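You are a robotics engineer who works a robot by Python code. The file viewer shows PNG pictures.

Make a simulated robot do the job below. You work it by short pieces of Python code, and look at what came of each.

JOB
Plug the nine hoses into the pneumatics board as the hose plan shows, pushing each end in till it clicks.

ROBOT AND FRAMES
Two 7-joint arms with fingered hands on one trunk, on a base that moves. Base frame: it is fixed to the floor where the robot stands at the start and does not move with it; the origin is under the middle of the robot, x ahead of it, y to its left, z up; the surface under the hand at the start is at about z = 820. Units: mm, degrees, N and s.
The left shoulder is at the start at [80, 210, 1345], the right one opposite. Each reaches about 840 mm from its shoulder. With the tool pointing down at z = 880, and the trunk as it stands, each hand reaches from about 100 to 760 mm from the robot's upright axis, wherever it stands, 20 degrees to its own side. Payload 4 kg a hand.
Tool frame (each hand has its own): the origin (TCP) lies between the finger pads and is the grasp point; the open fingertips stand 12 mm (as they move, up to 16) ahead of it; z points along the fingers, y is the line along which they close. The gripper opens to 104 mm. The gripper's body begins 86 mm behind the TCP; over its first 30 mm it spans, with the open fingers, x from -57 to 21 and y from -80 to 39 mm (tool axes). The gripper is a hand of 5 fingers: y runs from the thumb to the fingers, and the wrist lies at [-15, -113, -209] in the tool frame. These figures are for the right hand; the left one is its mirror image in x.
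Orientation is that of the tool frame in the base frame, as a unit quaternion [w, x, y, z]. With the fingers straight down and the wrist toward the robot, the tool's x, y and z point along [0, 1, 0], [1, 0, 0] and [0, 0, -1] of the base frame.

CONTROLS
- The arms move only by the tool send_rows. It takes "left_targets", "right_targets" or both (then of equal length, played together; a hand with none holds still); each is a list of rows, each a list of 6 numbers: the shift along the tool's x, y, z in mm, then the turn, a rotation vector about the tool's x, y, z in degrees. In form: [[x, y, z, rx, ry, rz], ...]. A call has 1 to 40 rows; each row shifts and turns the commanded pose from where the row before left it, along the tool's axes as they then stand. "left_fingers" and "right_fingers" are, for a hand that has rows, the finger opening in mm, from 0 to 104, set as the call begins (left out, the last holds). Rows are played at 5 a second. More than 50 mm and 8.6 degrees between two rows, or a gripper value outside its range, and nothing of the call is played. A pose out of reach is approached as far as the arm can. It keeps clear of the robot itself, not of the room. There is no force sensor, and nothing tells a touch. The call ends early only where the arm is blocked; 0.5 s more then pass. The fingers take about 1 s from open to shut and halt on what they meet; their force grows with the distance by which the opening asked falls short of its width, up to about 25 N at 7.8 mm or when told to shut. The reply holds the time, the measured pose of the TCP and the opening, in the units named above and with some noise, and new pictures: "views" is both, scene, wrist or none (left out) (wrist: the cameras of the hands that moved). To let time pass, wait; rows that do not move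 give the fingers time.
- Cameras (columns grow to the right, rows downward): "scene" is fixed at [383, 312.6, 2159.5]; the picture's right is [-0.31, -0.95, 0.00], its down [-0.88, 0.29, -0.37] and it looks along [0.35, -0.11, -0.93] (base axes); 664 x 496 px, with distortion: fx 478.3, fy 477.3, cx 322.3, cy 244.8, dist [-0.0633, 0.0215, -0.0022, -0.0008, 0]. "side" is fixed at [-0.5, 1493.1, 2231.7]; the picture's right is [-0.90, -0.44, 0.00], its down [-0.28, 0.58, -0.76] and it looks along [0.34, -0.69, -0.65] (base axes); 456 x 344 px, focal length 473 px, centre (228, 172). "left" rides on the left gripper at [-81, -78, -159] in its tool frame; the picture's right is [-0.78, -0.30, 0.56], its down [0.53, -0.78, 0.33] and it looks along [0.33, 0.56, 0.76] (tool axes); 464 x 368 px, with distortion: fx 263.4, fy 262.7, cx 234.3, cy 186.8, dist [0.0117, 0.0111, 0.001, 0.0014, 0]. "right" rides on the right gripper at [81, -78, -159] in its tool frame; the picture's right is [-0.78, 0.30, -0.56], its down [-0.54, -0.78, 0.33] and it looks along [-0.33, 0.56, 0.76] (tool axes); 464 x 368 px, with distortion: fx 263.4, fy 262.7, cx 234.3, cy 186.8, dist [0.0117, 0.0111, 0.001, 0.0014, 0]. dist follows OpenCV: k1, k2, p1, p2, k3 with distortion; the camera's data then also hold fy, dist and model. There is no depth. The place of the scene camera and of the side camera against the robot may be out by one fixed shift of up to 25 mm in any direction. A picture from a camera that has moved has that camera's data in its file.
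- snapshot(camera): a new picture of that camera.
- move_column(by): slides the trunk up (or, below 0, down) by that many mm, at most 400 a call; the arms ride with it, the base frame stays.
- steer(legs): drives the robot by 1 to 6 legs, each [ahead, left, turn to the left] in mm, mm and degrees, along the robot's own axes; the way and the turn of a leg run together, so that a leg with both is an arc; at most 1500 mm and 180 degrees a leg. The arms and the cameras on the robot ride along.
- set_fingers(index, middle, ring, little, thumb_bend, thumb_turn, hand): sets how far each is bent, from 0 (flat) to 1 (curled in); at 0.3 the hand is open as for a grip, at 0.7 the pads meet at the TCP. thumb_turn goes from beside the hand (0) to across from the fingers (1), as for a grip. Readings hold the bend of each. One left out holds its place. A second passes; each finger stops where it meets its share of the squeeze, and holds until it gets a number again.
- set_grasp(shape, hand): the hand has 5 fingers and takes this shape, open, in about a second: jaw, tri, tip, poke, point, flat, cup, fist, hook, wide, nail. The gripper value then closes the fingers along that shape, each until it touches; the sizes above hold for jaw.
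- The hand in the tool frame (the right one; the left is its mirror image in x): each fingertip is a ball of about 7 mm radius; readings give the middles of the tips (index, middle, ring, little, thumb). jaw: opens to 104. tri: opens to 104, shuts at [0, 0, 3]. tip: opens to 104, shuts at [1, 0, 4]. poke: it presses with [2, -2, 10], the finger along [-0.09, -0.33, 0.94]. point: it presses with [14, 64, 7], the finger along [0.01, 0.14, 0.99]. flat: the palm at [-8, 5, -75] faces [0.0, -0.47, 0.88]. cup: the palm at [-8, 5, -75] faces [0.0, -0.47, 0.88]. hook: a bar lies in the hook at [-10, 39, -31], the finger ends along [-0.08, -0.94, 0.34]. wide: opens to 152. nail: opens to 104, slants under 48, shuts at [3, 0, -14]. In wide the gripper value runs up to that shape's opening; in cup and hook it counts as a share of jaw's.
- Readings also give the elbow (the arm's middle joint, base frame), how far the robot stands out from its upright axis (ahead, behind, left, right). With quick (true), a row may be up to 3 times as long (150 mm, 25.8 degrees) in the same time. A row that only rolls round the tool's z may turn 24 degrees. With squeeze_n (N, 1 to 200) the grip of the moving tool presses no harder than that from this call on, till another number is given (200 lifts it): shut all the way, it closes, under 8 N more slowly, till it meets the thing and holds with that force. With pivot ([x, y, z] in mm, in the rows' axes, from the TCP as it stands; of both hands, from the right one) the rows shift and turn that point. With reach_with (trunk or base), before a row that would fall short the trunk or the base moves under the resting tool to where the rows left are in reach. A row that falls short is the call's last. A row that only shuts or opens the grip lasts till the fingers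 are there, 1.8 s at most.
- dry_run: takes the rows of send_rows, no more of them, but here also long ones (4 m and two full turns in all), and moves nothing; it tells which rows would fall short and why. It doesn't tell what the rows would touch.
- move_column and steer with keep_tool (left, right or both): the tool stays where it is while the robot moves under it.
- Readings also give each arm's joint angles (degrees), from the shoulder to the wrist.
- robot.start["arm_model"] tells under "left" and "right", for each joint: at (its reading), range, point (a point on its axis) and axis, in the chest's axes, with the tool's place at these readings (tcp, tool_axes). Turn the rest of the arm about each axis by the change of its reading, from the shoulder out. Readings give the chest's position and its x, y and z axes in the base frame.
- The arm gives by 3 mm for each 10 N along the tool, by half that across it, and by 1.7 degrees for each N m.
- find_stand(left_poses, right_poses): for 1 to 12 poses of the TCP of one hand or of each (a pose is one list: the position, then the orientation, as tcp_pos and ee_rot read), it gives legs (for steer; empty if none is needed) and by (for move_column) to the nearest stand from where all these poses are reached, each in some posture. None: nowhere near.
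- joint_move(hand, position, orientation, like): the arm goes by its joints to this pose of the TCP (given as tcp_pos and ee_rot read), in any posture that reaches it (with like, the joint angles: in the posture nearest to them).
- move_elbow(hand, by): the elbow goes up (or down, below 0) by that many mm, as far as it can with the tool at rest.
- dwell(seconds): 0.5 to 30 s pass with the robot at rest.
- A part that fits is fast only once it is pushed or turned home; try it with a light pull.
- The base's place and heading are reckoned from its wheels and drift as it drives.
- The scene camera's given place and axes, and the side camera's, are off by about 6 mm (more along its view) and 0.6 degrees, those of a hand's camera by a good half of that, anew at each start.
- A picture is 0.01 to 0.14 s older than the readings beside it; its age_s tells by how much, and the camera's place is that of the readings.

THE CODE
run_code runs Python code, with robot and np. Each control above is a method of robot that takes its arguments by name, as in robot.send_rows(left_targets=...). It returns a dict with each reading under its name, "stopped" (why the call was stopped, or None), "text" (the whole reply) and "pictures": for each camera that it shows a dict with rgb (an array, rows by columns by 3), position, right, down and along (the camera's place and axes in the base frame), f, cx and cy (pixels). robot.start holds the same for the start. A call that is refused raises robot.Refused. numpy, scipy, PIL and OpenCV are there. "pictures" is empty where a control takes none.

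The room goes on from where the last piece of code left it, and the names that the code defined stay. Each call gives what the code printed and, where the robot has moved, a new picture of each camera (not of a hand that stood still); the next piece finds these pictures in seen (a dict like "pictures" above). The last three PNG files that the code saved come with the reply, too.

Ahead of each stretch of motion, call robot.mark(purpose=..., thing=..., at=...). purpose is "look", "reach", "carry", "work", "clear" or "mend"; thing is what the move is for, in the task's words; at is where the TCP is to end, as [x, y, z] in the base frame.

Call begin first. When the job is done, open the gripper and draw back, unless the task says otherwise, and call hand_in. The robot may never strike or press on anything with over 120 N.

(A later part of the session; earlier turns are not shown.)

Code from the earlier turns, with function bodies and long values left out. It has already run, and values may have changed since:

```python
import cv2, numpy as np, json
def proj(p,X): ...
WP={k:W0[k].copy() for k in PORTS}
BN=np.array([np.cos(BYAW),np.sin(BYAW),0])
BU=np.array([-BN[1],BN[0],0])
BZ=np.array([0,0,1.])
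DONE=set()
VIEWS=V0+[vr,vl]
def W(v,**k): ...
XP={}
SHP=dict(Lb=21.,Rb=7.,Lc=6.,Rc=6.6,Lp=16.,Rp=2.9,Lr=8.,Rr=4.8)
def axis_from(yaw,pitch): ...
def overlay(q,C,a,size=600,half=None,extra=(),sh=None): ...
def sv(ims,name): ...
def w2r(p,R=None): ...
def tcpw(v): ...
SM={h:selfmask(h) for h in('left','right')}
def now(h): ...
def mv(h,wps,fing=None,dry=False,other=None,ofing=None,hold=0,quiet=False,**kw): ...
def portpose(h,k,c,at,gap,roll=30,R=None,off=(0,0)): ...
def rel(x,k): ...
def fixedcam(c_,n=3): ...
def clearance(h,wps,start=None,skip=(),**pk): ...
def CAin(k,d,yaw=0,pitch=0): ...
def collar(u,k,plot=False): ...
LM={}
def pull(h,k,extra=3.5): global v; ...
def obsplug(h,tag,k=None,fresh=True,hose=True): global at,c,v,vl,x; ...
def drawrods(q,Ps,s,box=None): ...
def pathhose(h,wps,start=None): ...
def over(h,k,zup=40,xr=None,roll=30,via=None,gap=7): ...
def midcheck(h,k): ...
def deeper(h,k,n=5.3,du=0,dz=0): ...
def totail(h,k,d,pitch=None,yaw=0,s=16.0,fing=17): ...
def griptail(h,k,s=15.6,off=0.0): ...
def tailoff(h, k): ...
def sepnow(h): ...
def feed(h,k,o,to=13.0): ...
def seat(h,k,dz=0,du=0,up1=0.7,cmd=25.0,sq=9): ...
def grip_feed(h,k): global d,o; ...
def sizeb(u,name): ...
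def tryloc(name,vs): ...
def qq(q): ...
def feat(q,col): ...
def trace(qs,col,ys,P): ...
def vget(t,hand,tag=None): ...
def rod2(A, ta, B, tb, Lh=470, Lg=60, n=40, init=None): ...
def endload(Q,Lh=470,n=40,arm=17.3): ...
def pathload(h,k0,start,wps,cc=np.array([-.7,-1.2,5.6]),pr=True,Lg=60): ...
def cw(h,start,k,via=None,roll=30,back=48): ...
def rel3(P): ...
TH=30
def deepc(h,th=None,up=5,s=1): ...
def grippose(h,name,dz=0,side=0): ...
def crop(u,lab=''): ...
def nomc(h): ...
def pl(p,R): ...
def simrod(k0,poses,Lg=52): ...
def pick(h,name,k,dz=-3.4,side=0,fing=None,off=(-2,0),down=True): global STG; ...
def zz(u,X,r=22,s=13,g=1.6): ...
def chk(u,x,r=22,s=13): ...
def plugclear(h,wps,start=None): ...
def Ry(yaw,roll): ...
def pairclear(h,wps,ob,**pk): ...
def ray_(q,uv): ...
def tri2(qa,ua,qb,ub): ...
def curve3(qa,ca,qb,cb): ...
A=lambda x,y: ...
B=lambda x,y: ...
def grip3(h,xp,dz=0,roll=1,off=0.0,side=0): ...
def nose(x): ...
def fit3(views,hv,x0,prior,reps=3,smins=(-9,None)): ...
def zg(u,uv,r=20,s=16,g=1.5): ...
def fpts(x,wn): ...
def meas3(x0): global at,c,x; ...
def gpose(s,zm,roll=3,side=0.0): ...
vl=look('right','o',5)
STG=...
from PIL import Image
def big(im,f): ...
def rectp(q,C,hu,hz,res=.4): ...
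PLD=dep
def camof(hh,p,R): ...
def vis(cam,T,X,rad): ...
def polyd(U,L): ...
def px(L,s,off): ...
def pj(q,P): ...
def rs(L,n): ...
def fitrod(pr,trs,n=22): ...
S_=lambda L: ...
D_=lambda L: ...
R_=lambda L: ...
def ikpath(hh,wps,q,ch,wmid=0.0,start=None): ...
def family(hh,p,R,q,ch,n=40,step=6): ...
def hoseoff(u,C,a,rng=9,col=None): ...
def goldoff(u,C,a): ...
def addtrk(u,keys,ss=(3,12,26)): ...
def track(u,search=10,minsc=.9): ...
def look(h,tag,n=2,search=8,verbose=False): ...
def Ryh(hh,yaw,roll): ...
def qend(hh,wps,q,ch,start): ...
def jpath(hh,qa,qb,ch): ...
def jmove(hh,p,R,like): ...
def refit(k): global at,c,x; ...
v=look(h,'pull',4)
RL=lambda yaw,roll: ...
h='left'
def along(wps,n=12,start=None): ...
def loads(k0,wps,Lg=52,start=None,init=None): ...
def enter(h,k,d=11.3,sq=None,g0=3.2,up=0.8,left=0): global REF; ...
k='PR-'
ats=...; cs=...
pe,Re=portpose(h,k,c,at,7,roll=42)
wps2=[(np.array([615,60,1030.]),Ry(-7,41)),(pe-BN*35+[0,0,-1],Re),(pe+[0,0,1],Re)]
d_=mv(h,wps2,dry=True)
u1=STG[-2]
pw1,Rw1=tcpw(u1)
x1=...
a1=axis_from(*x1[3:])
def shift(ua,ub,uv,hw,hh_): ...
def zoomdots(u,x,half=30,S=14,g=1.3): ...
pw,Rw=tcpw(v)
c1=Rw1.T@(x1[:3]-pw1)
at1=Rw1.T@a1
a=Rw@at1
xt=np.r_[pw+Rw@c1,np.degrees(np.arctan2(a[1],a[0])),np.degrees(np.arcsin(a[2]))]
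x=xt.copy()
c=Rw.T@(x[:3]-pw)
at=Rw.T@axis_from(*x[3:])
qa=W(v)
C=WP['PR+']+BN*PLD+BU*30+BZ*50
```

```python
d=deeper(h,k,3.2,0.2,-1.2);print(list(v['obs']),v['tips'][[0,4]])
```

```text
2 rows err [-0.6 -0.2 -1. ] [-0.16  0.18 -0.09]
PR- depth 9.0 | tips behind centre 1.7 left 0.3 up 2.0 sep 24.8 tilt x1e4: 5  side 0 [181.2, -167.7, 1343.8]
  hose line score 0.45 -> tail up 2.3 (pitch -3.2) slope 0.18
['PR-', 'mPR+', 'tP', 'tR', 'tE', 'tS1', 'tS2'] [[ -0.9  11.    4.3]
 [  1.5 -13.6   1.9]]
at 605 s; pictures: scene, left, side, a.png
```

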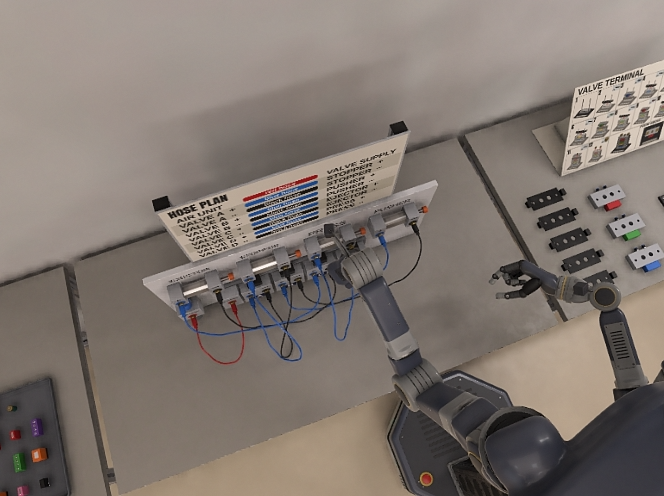

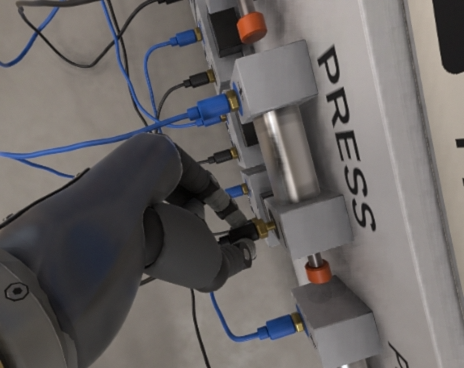

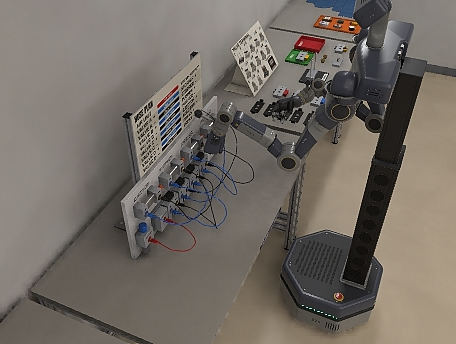

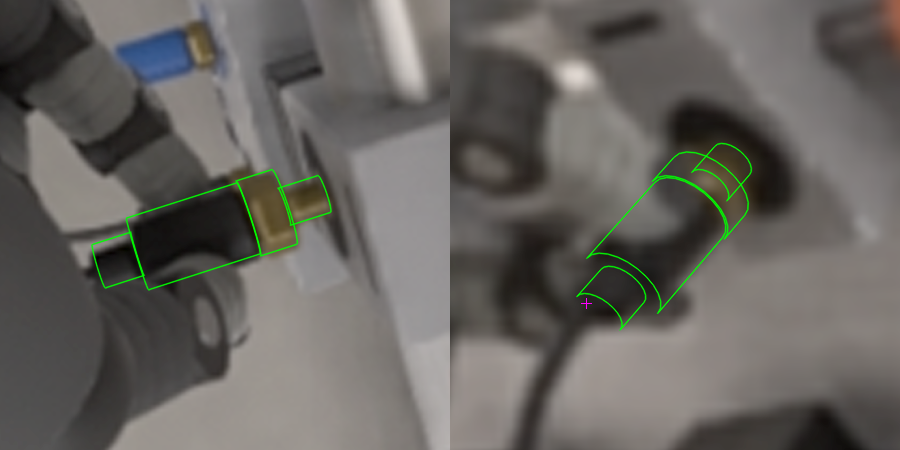

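```python
d=totail(h,k,d,1.6,1.5)
```

```text
PR- depth 8.9 yaw 2.2 pitch 0.9 (scores 0.45 0.41) | tips behind 16.7 left -0.1 up -0.3 -> off pinch plane -0.3 sep 33.3 | vs axis left -1.7 up -1.0 tilt x1e4: 0  side 0 [181.2, -168.0, 1343.1]
at 607 s; pictures: scene, left, side, a.png
```

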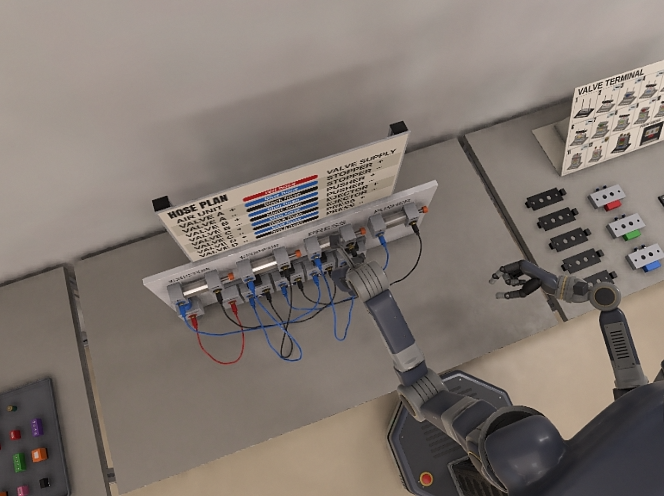

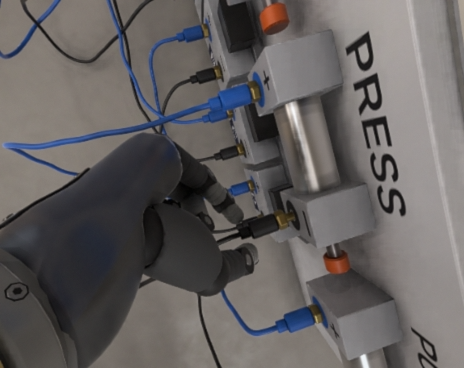

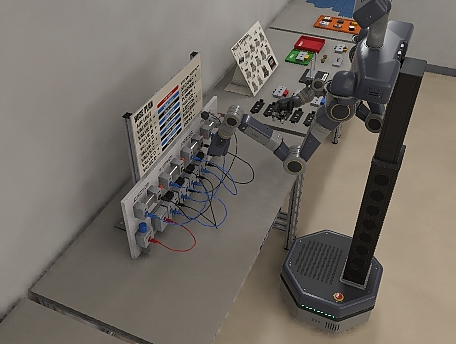

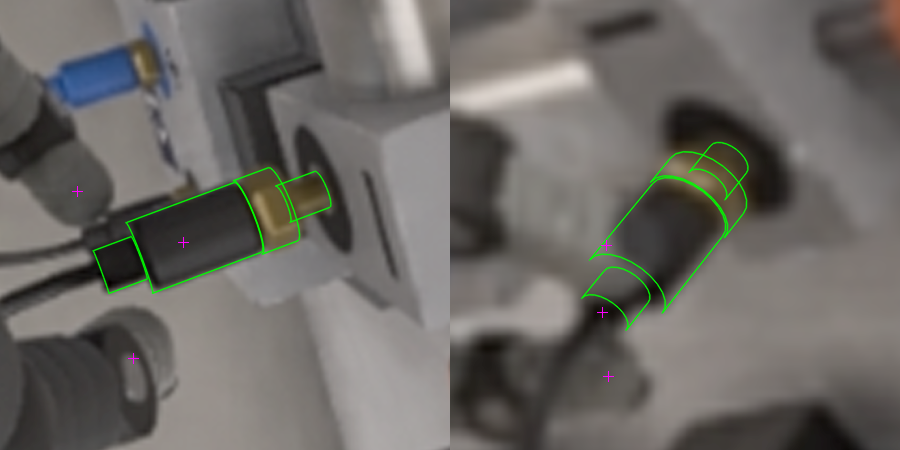

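```python
d=griptail(h,k,s=15.2);o=tailoff(h,k);print(sepnow(h))
```

```text
fix [1.5 0.2 0.3]
1 rows err [-2.3  0.5  0.8] [-0.1   0.12 -0.08]
PR- depth 9.0 | tips behind centre 15.2 left -0.3 up 0.4 sep 20.1 tilt x1e4: 4  side -1 [180.8, -167.8, 1343.1]
  hose line score 0.35 -> tail up 1.1 (pitch -1.5) slope 0.12
  tail off axis: left -1.5 up 1.4 (scores 0.48 0.41)
20.093033618645045
at 609 s; pictures: scene, left, side, a.png
```

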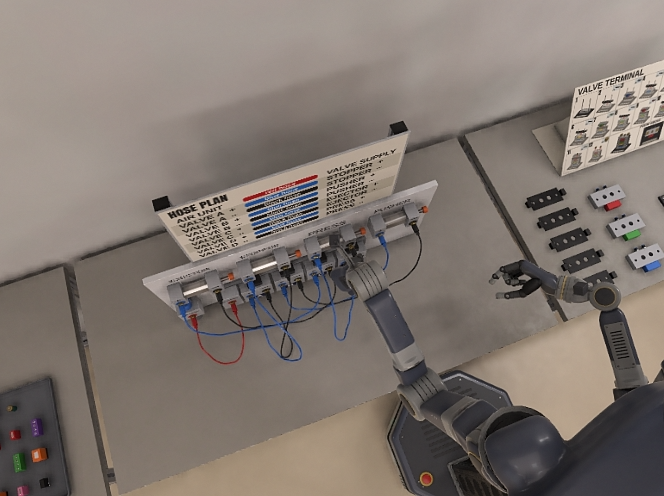

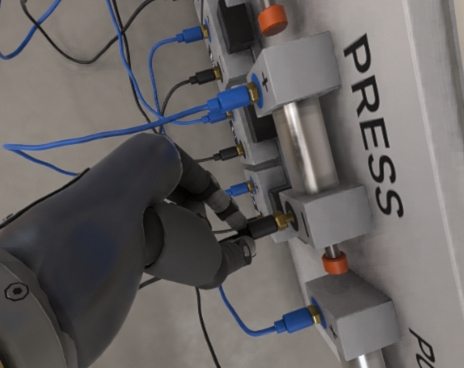

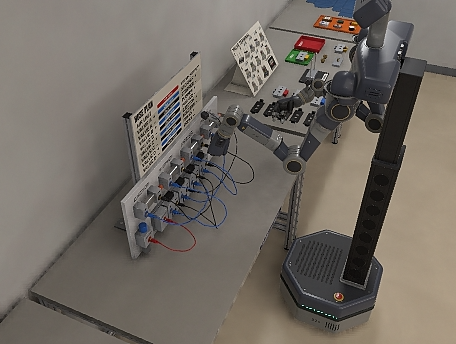

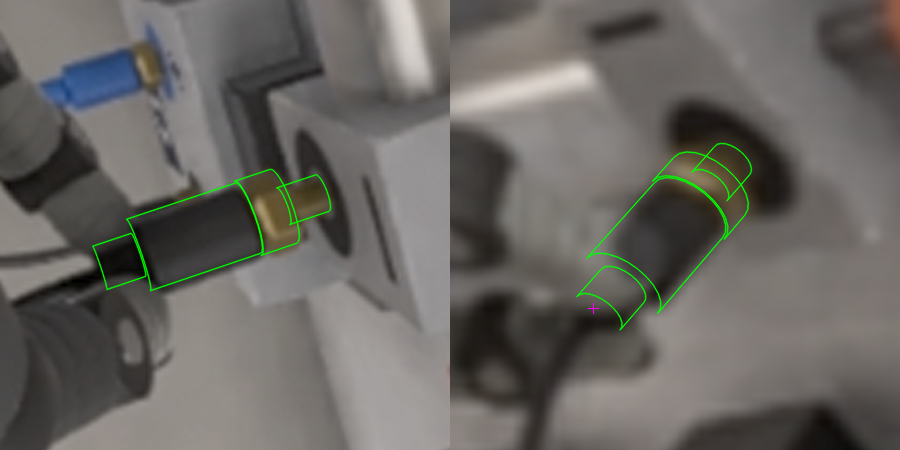

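```python
d=feed(h,k,np.array([-0.6,0.0]),to=12.5);o=tailoff(h,k)
```

```text
1 rows err [-3.7 -0.5 -1.2] [-0.16  0.29 -0.2 ]
PR- depth 9.3 | tips behind centre 15.0 left -0.2 up -0.5 sep 18.3 tilt x1e4: 10  side -2 [180.7, -167.0, 1343.4]
  hose line score 0.32 -> tail up 0.5 (pitch -0.8) slope 0.12
  tail off axis: left -0.5 up 0.6 (scores 0.52 0.34)
at 610 s; pictures: scene, side, a.png
```

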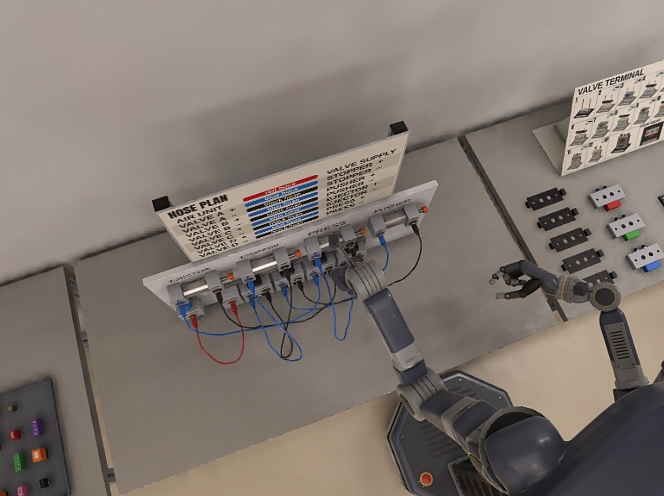

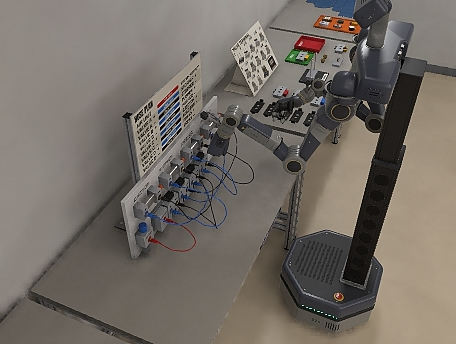

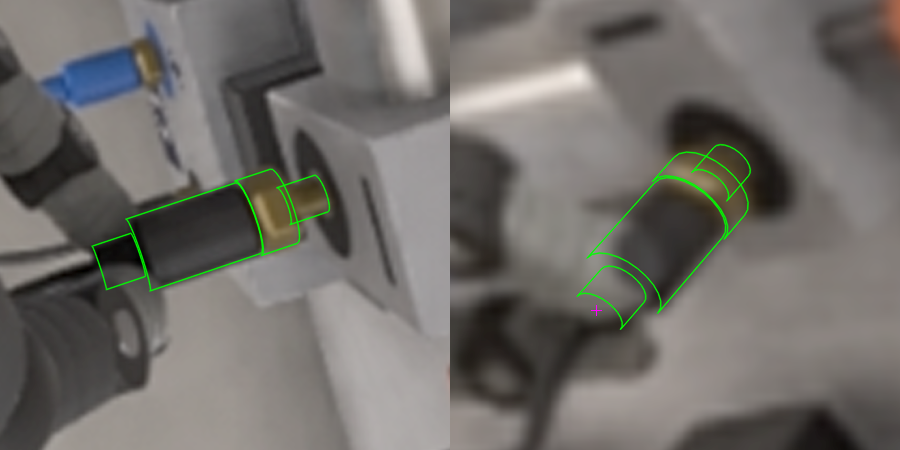

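```python
d=seat(h,k,0.3,0.2,up1=0.8);o=tailoff(h,k);print(list(v['obs']))
```

```text
push 13.3 lateral [-0.   0.2  0.3]
PR- depth 15.6 | tips behind centre 14.6 left 1.2 up -0.2 sep 18.5 tilt x1e4: 34  side -4 [176.9, -167.3, 1343.4]
  hose line score 0.37 -> tail up 0.7 (pitch -1.2) slope 0.04
  tail off axis: left 0.6 up 0.4 (scores 0.63 0.38)
['mPR+', 'mPU+', 'tP', 'tR', 'tE', 'tS1', 'tS2']
at 611 s; pictures: scene, left, side, a.png
```

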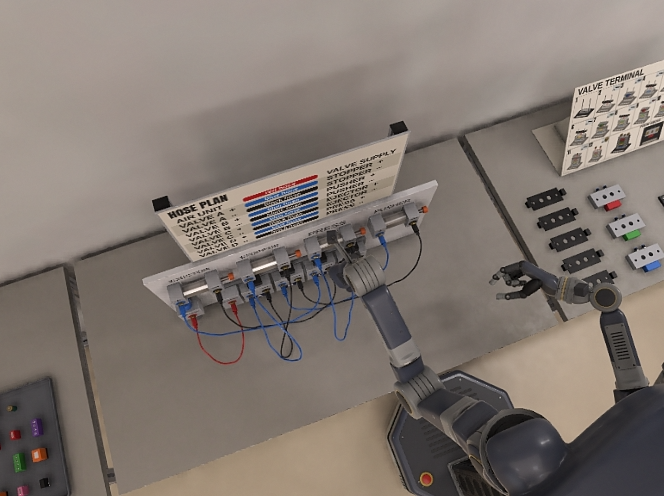

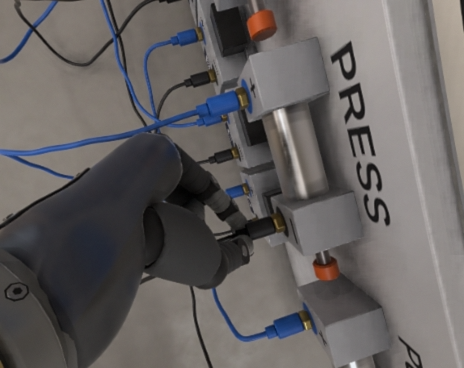

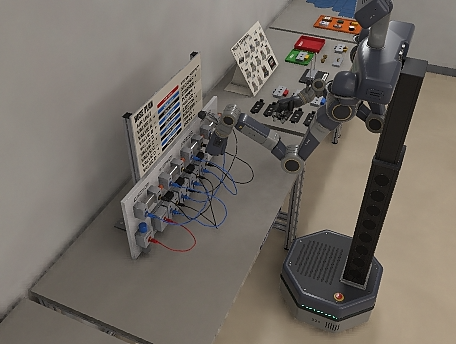

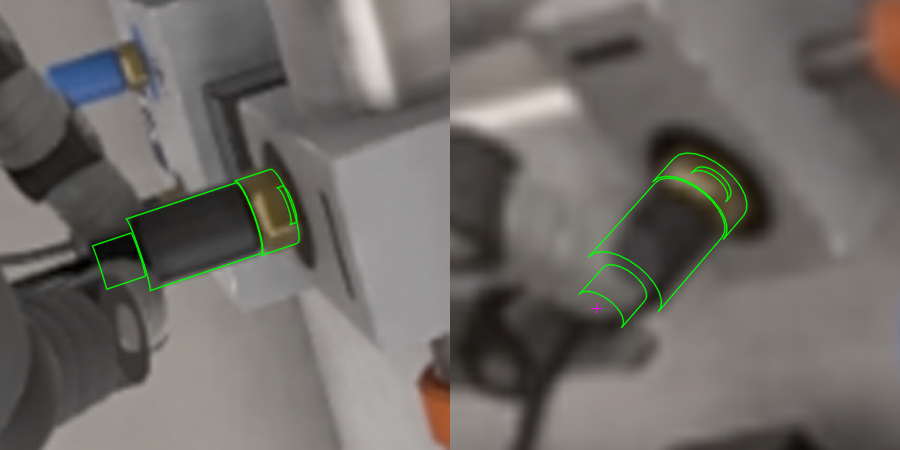

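```python
d=pull(h,k,3);print(len(DONE))
p0,R0=now(h);dv_=R0@np.array([np.sin(np.radians(TH)),0,np.cos(np.radians(TH))])
wr=[(p0-6*dv_-3*BN,R0),(p0-35*dv_-22*BN+BZ*6,R0),(np.array([665,135,1110.]),R0),(np.array([560,120,1135.]),Ry(-20,34))]
pathhose(h,wr);clearance(h,wr,skip=('PR-',));mv(h,wr,dry=True)
```

```text
4 rows err [ 9.8 -0.4  0.3] [-0.07 -0.76 -0.15]
after pull PR- 15.4 9 tilt x1e4: -9  side -1 [182.7, -167.1, 1344.4]
18
left hose clearance along path [28, 34, 52, 72, 90, 108, 126, 139, 144]
clear: board (29.8, 0, 4) table 205 other hand 292 plugs (37.5, 'PR+', 0, 2)
9 rows: every row is in reach
at 612 s; pictures: scene, right, left, side, a.png
```

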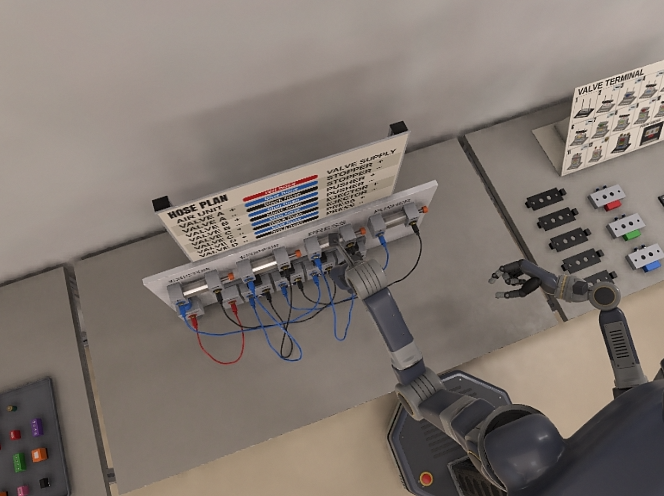

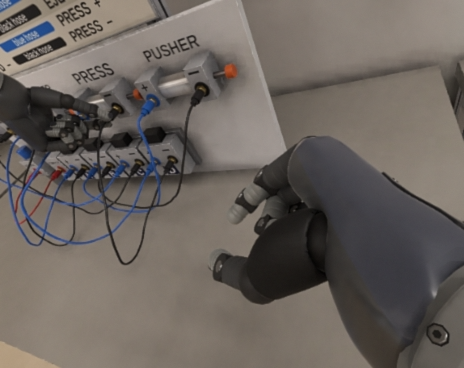

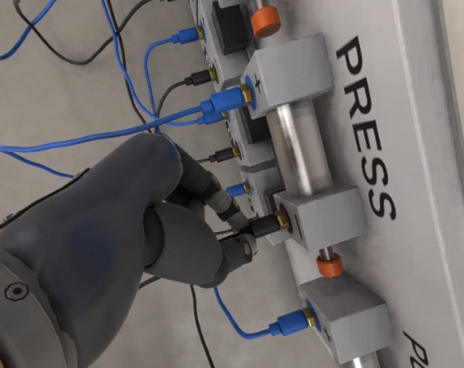

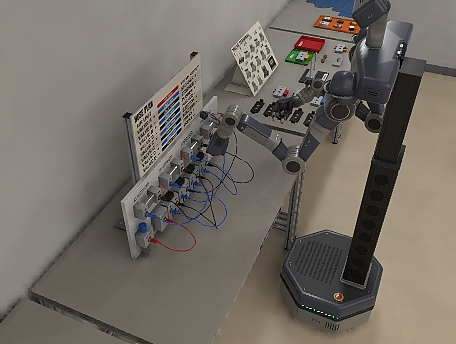

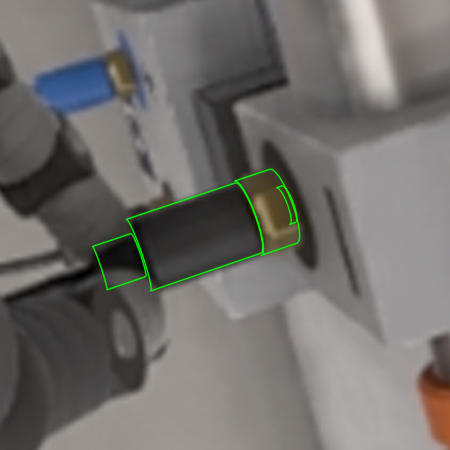

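```python
robot.mark(purpose='clear',thing='hose end in PRESS -',at=[float(t) for t in w2r(wr[-1][0])])
mv(h,wr,fing=34)
uL=look('left','final',4);uR=look('right','final',4)
qs=fixedcam('scene',5);qd=fixedcam('side',5)
# best recent top-down hand view of each collar
def bestview(kk,t0=470):
    best=None
    for u in VIEWS:
        if u['t']<t0 or len(u['obs'])<3: continue
        q=W(u);X=WP[kk]-BN*6;w=X-q['position'];dist=np.linalg.norm(w);uv=proj(q,X)[0];cs_=w@BN/dist
        if w@q['along']/dist<.6 or (uv<12).any() or uv[0]>451 or uv[1]>355 or cs_<.05: continue
        if SM[u['hand']][int(uv[1])-5:int(uv[1])+6,int(uv[0])-5:int(uv[0])+6].any(): continue
        if u['t']<TDONE.get(kk,0): continue
        sc=np.sqrt(1-cs_**2)**2/dist*(1+(u['t']-470)/150)
        if best is None or sc>best[0]: best=(sc,u)
    return best[1]
TDONE={'PR+':490,'D-':519,'A+':549.5,'ST+':582,'PR-':612.5}
tiles=[]
for kk in ['AIR','SUP','A+','A-','B+','B-','C+','C-','D+','D-','EJ+','EJ-','ST+','ST-','PR+','PR-','PU+','PU-']:
    u=bestview(kk);dd=collar(u,kk);im=overlay(W(u),*CAin(kk,15.5),260,sh=dict(SHP,Lp=1.05)).copy()
    cv2.putText(im,'%s %.1f t%.0f'%(kk,dd,u['t']),(4,20),0,.65,(255,255,0),2);tiles.append(im);print(kk,dd,u['t'],u['hand'],end=' | ')
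Image.fromarray(np.vstack([np.hstack(tiles[i:i+6]) for i in(0,6,12)])).save('a.png')
Image.fromarray(drawrods(qs,[],4,(130,115,470,380))).save('b.png')
Image.fromarray(big(uR['rgb'],3)).save('c.png')
```

```text
9 rows err [-4.4  1.1  2.4] [ 0.1   0.21 -0.19]
left t 615.9 pos [ 544.3   96.8 1137.4] w 35.2 tips [0.4, 24.7, 4.5] [-0.1, -25.8, 3.1] q [  84.   42.  -60.  133.   54. -115.  104.] el [ 271.  236. 1114.]
AIR 14.7 581.3 left | SUP 15.5 547.9 right | A+ 15.0 549.7 right | A- 15.3 547.9 right | B+ 15.1 547.9 right | B- 15.2 547.9 right | numpy/_core/fromnumeric.py:3860: RuntimeWarning: Mean of empty slice.
  return _methods._mean(a, axis=axis, dtype=dtype,
numpy/_core/_methods.py:144: RuntimeWarning: invalid value encountered in scalar divide
  ret = ret.dtype.type(ret / rcount)
C+ 18.5 611.0 left | C- 15.0 612.5 left | D+ 15.4 518.0 right | D- 15.4 519.3 right | EJ+ 11.4 579.8 right | EJ- 15.2 581.3 left | ST+ 15.7 582.6 left | ST- 15.4 581.3 left | PR+ 15.8 604.9 left | PR- 15.4 612.5 left | PU+ 15.2 512.2 right | PU- 13.2 592.5 right |
at 616 s; pictures: scene, left, side, a.png, b.png, c.png
```

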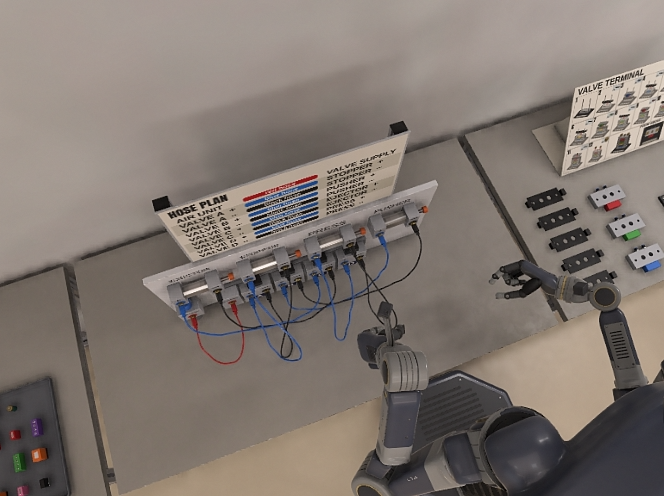

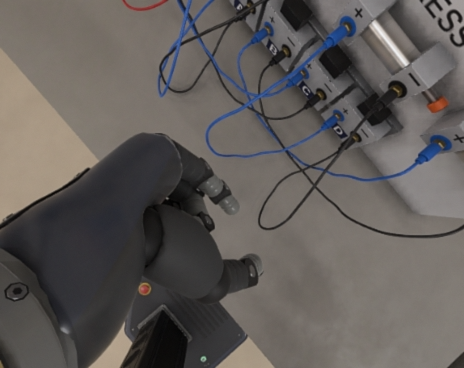

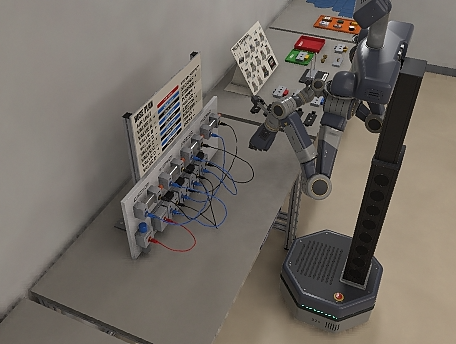

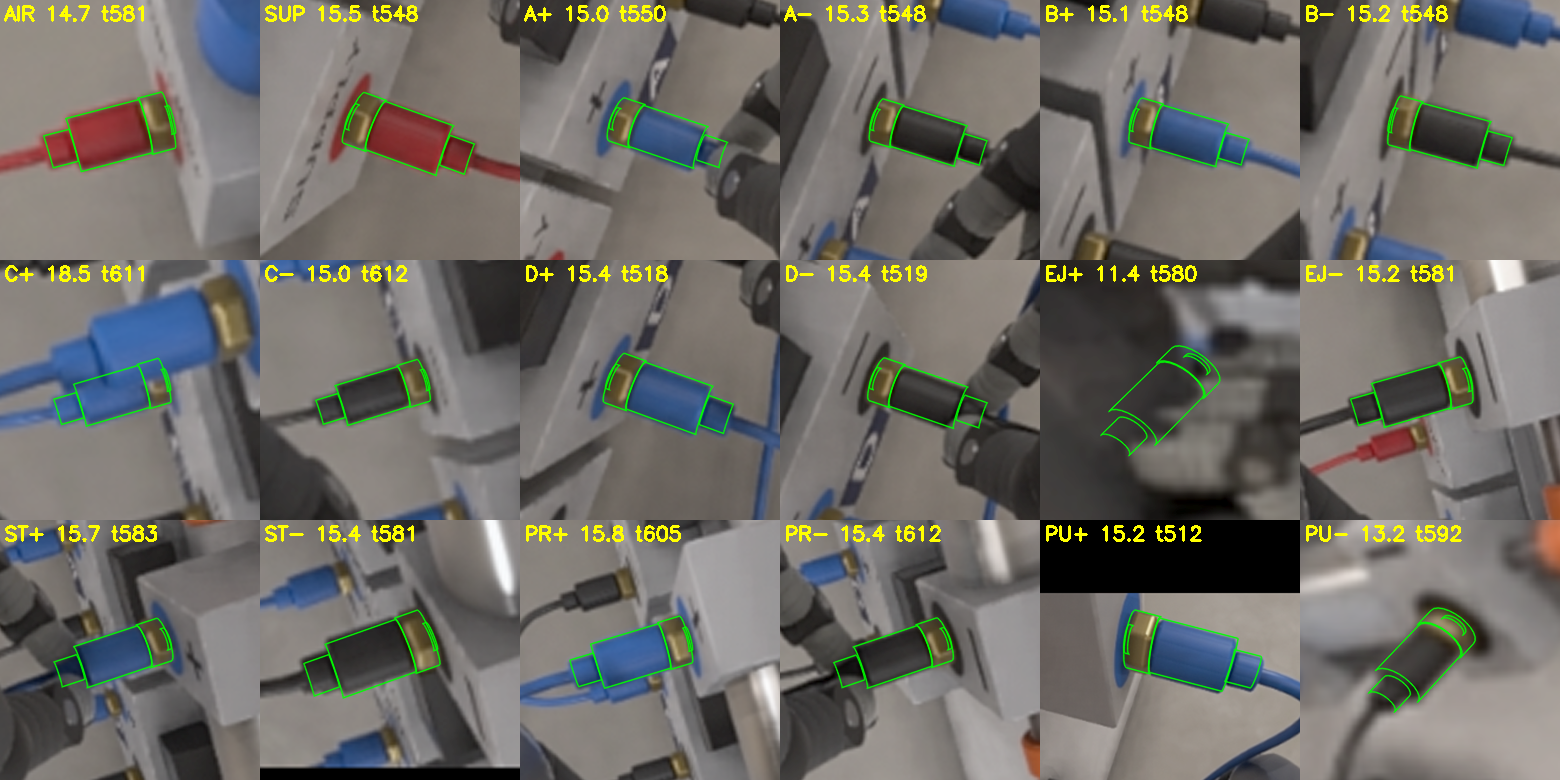

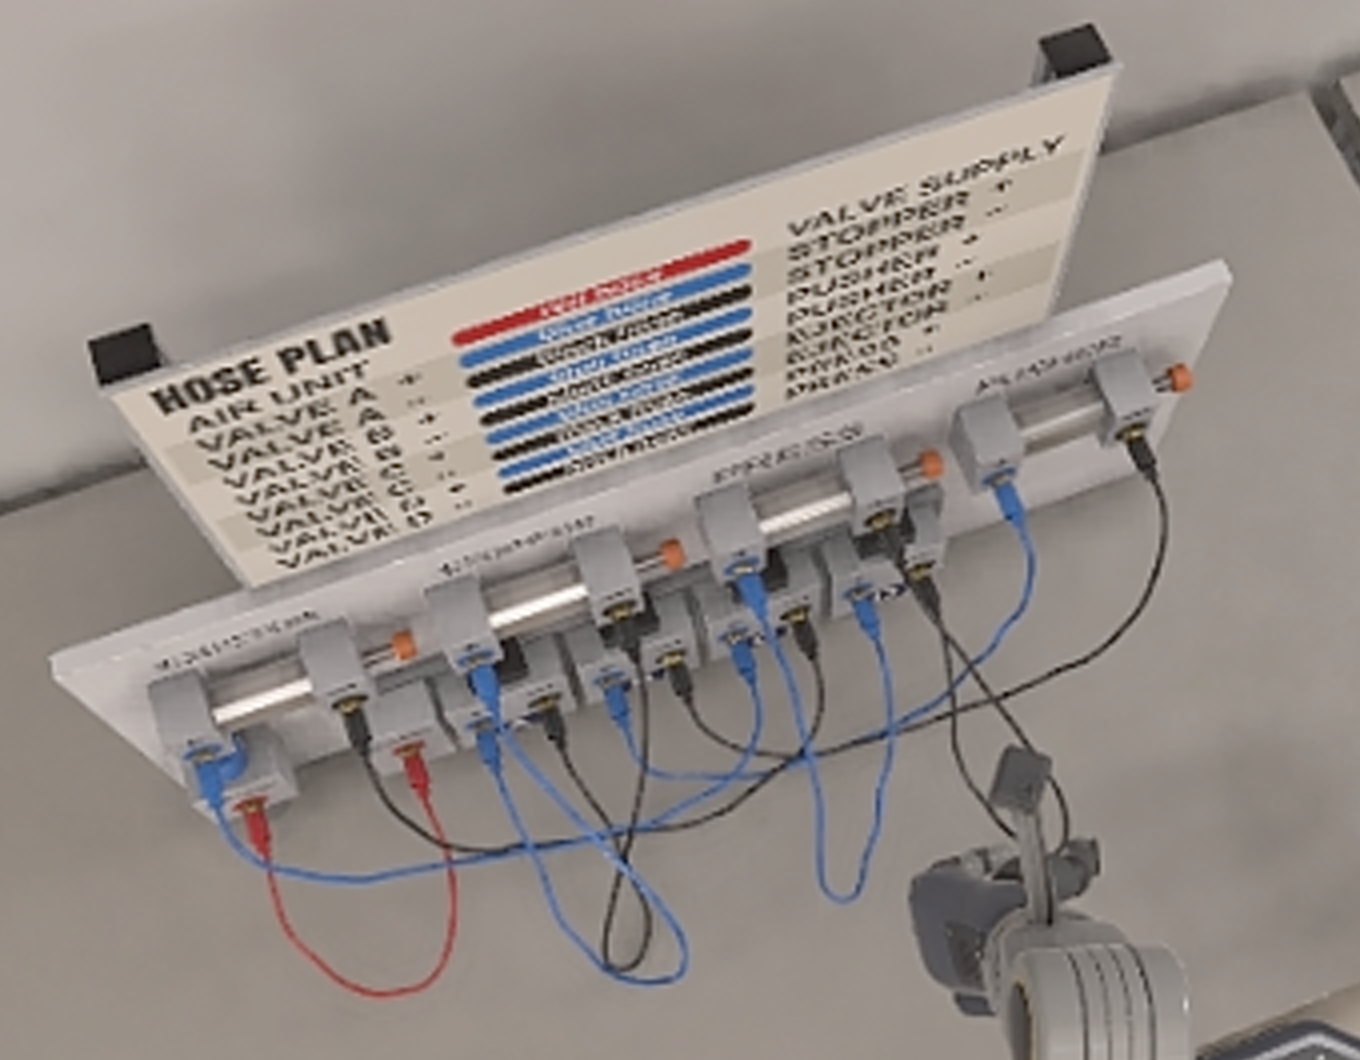

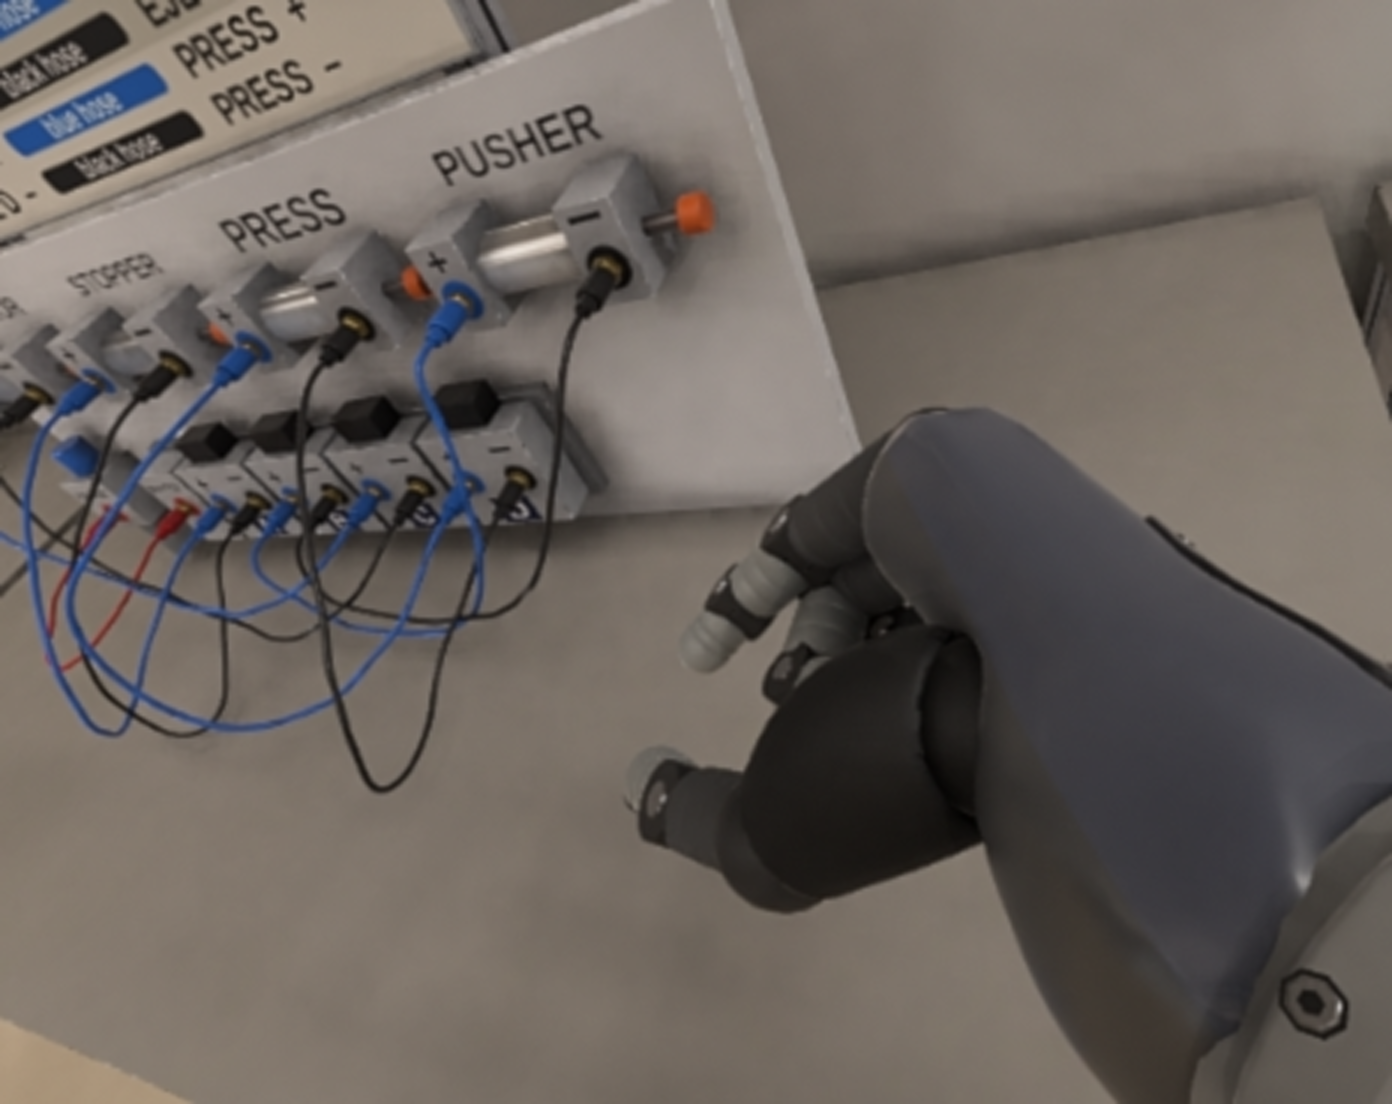

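```python
def near(t,hh): return min([u for u in VIEWS if u['hand']==hh and len(u['obs'])>=3],key=lambda u:abs(u['t']-t))
sel=[('C+',uL),('C+',near(547.9,'right')),('C-',uL),('PR-',uL),('PU+',uL),('D-',uL),('EJ+',near(549,'left')),('EJ-',near(549,'left')),('EJ+',near(496.4,'left')),('PU-',uR),('PU+',uR),('PR-',uR)]
tiles=[]
for kk,u in sel:
    dd=collar(u,kk);im=overlay(W(u),*CAin(kk,15.5),260,sh=dict(SHP,Lp=1.05)).copy()
    cv2.putText(im,'%s %.1f t%.0f'%(kk,dd,u['t']),(4,20),0,.65,(255,255,0),2);tiles.append(im)
Image.fromarray(np.vstack([np.hstack(tiles[i:i+6]) for i in(0,6)])).save('a.png')
s0=robot.start['pictures']
Image.fromarray(np.hstack([big(s0['scene']['rgb'],1.3),big(qs['rgb'],1.3)])).save('b.png')
Image.fromarray(np.hstack([big(s0['side']['rgb'],1.9),big(qd['rgb'],1.9)])).save('c.png')
```

```text
at 616 s; pictures: a.png, b.png, c.png
```

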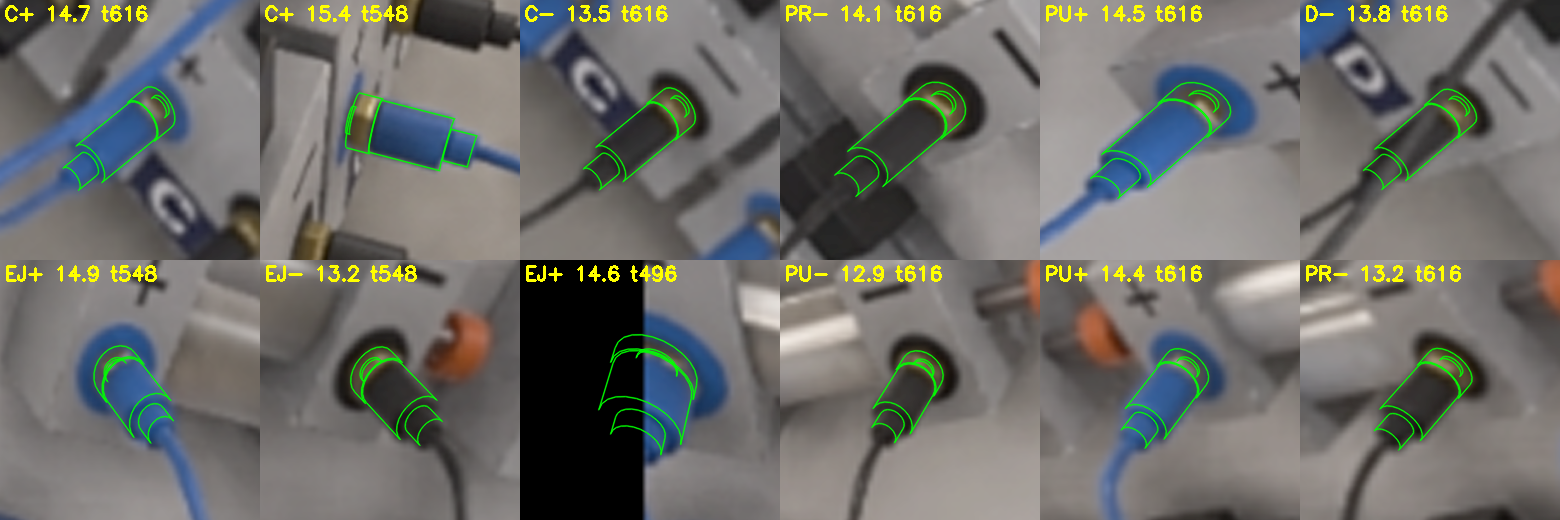

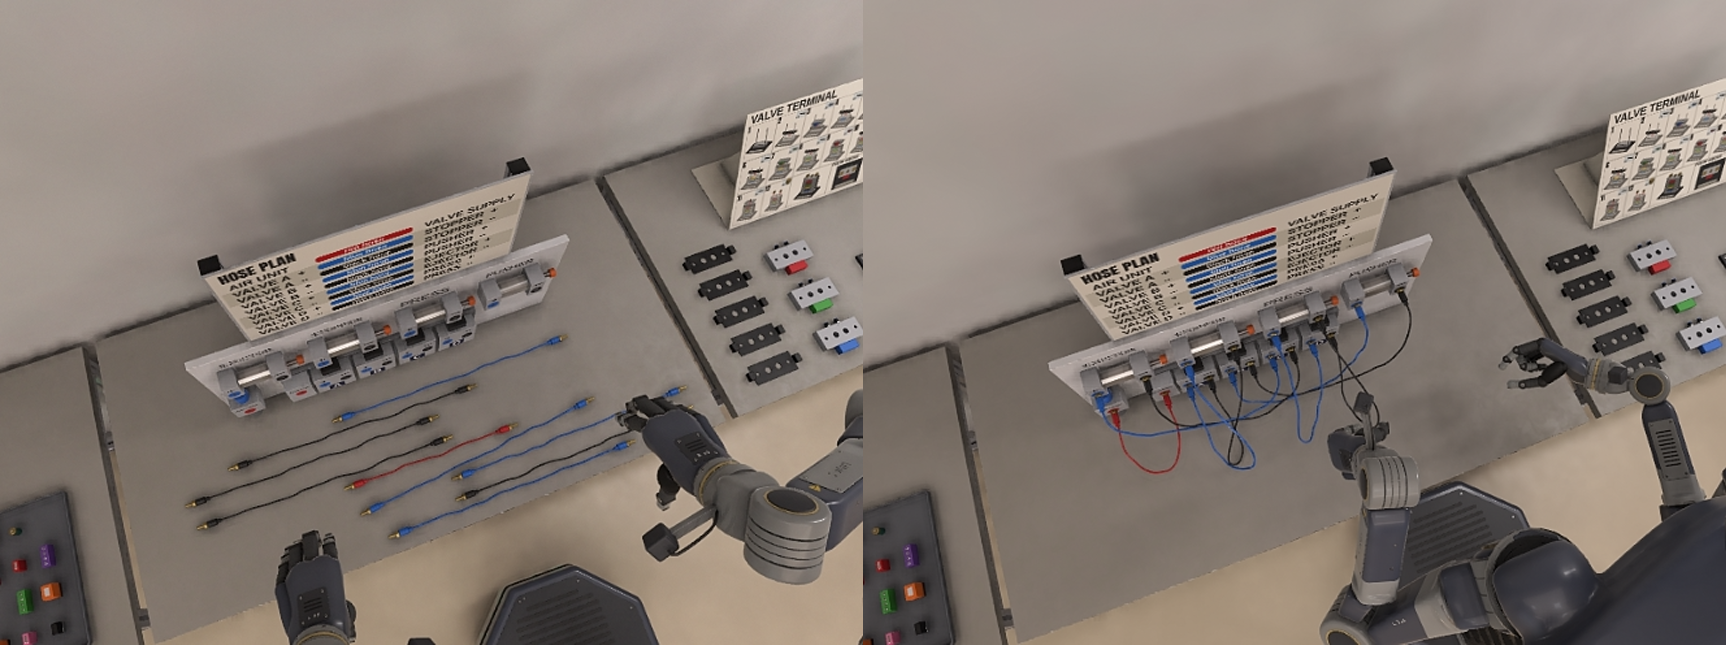

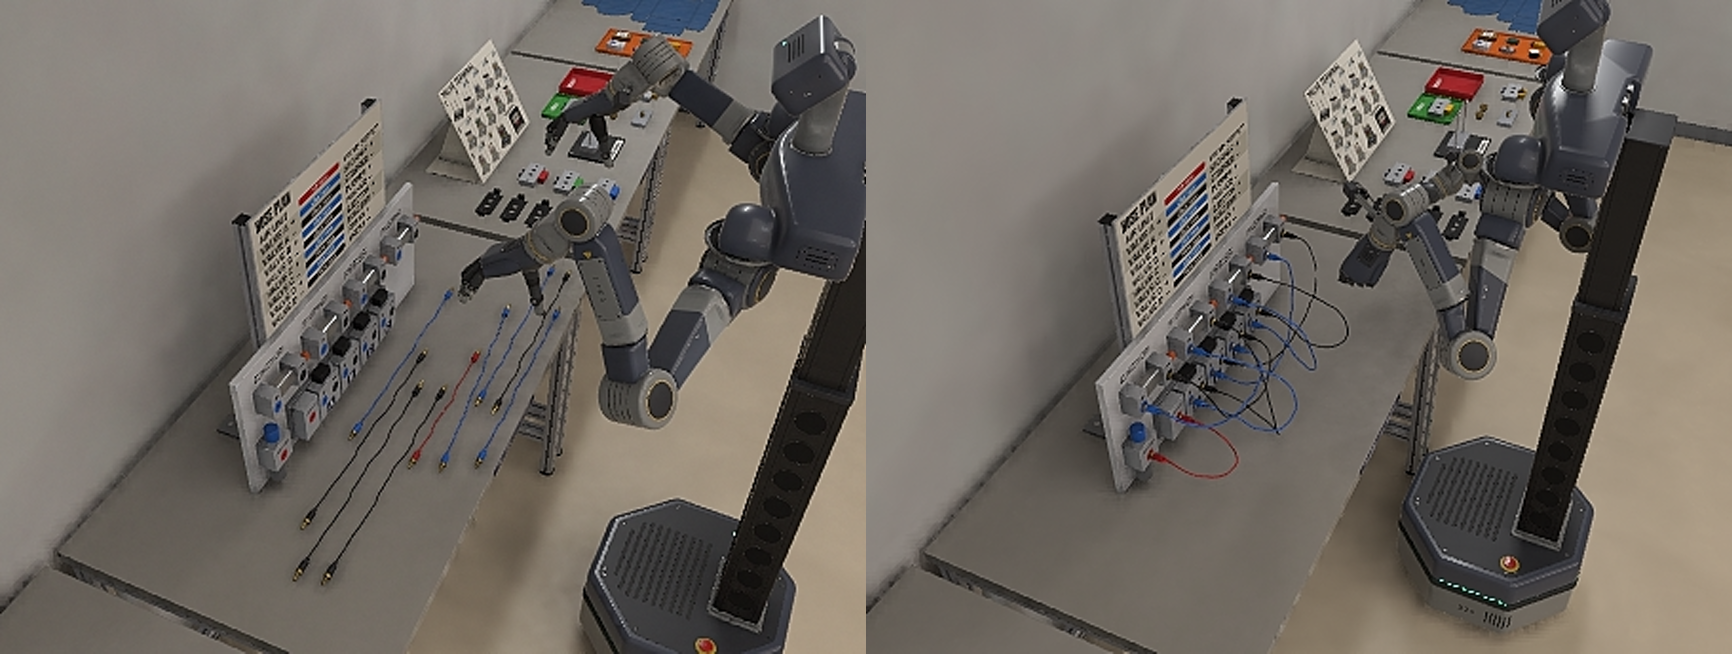

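Request:
hand_in()

```text
Handed in.
```

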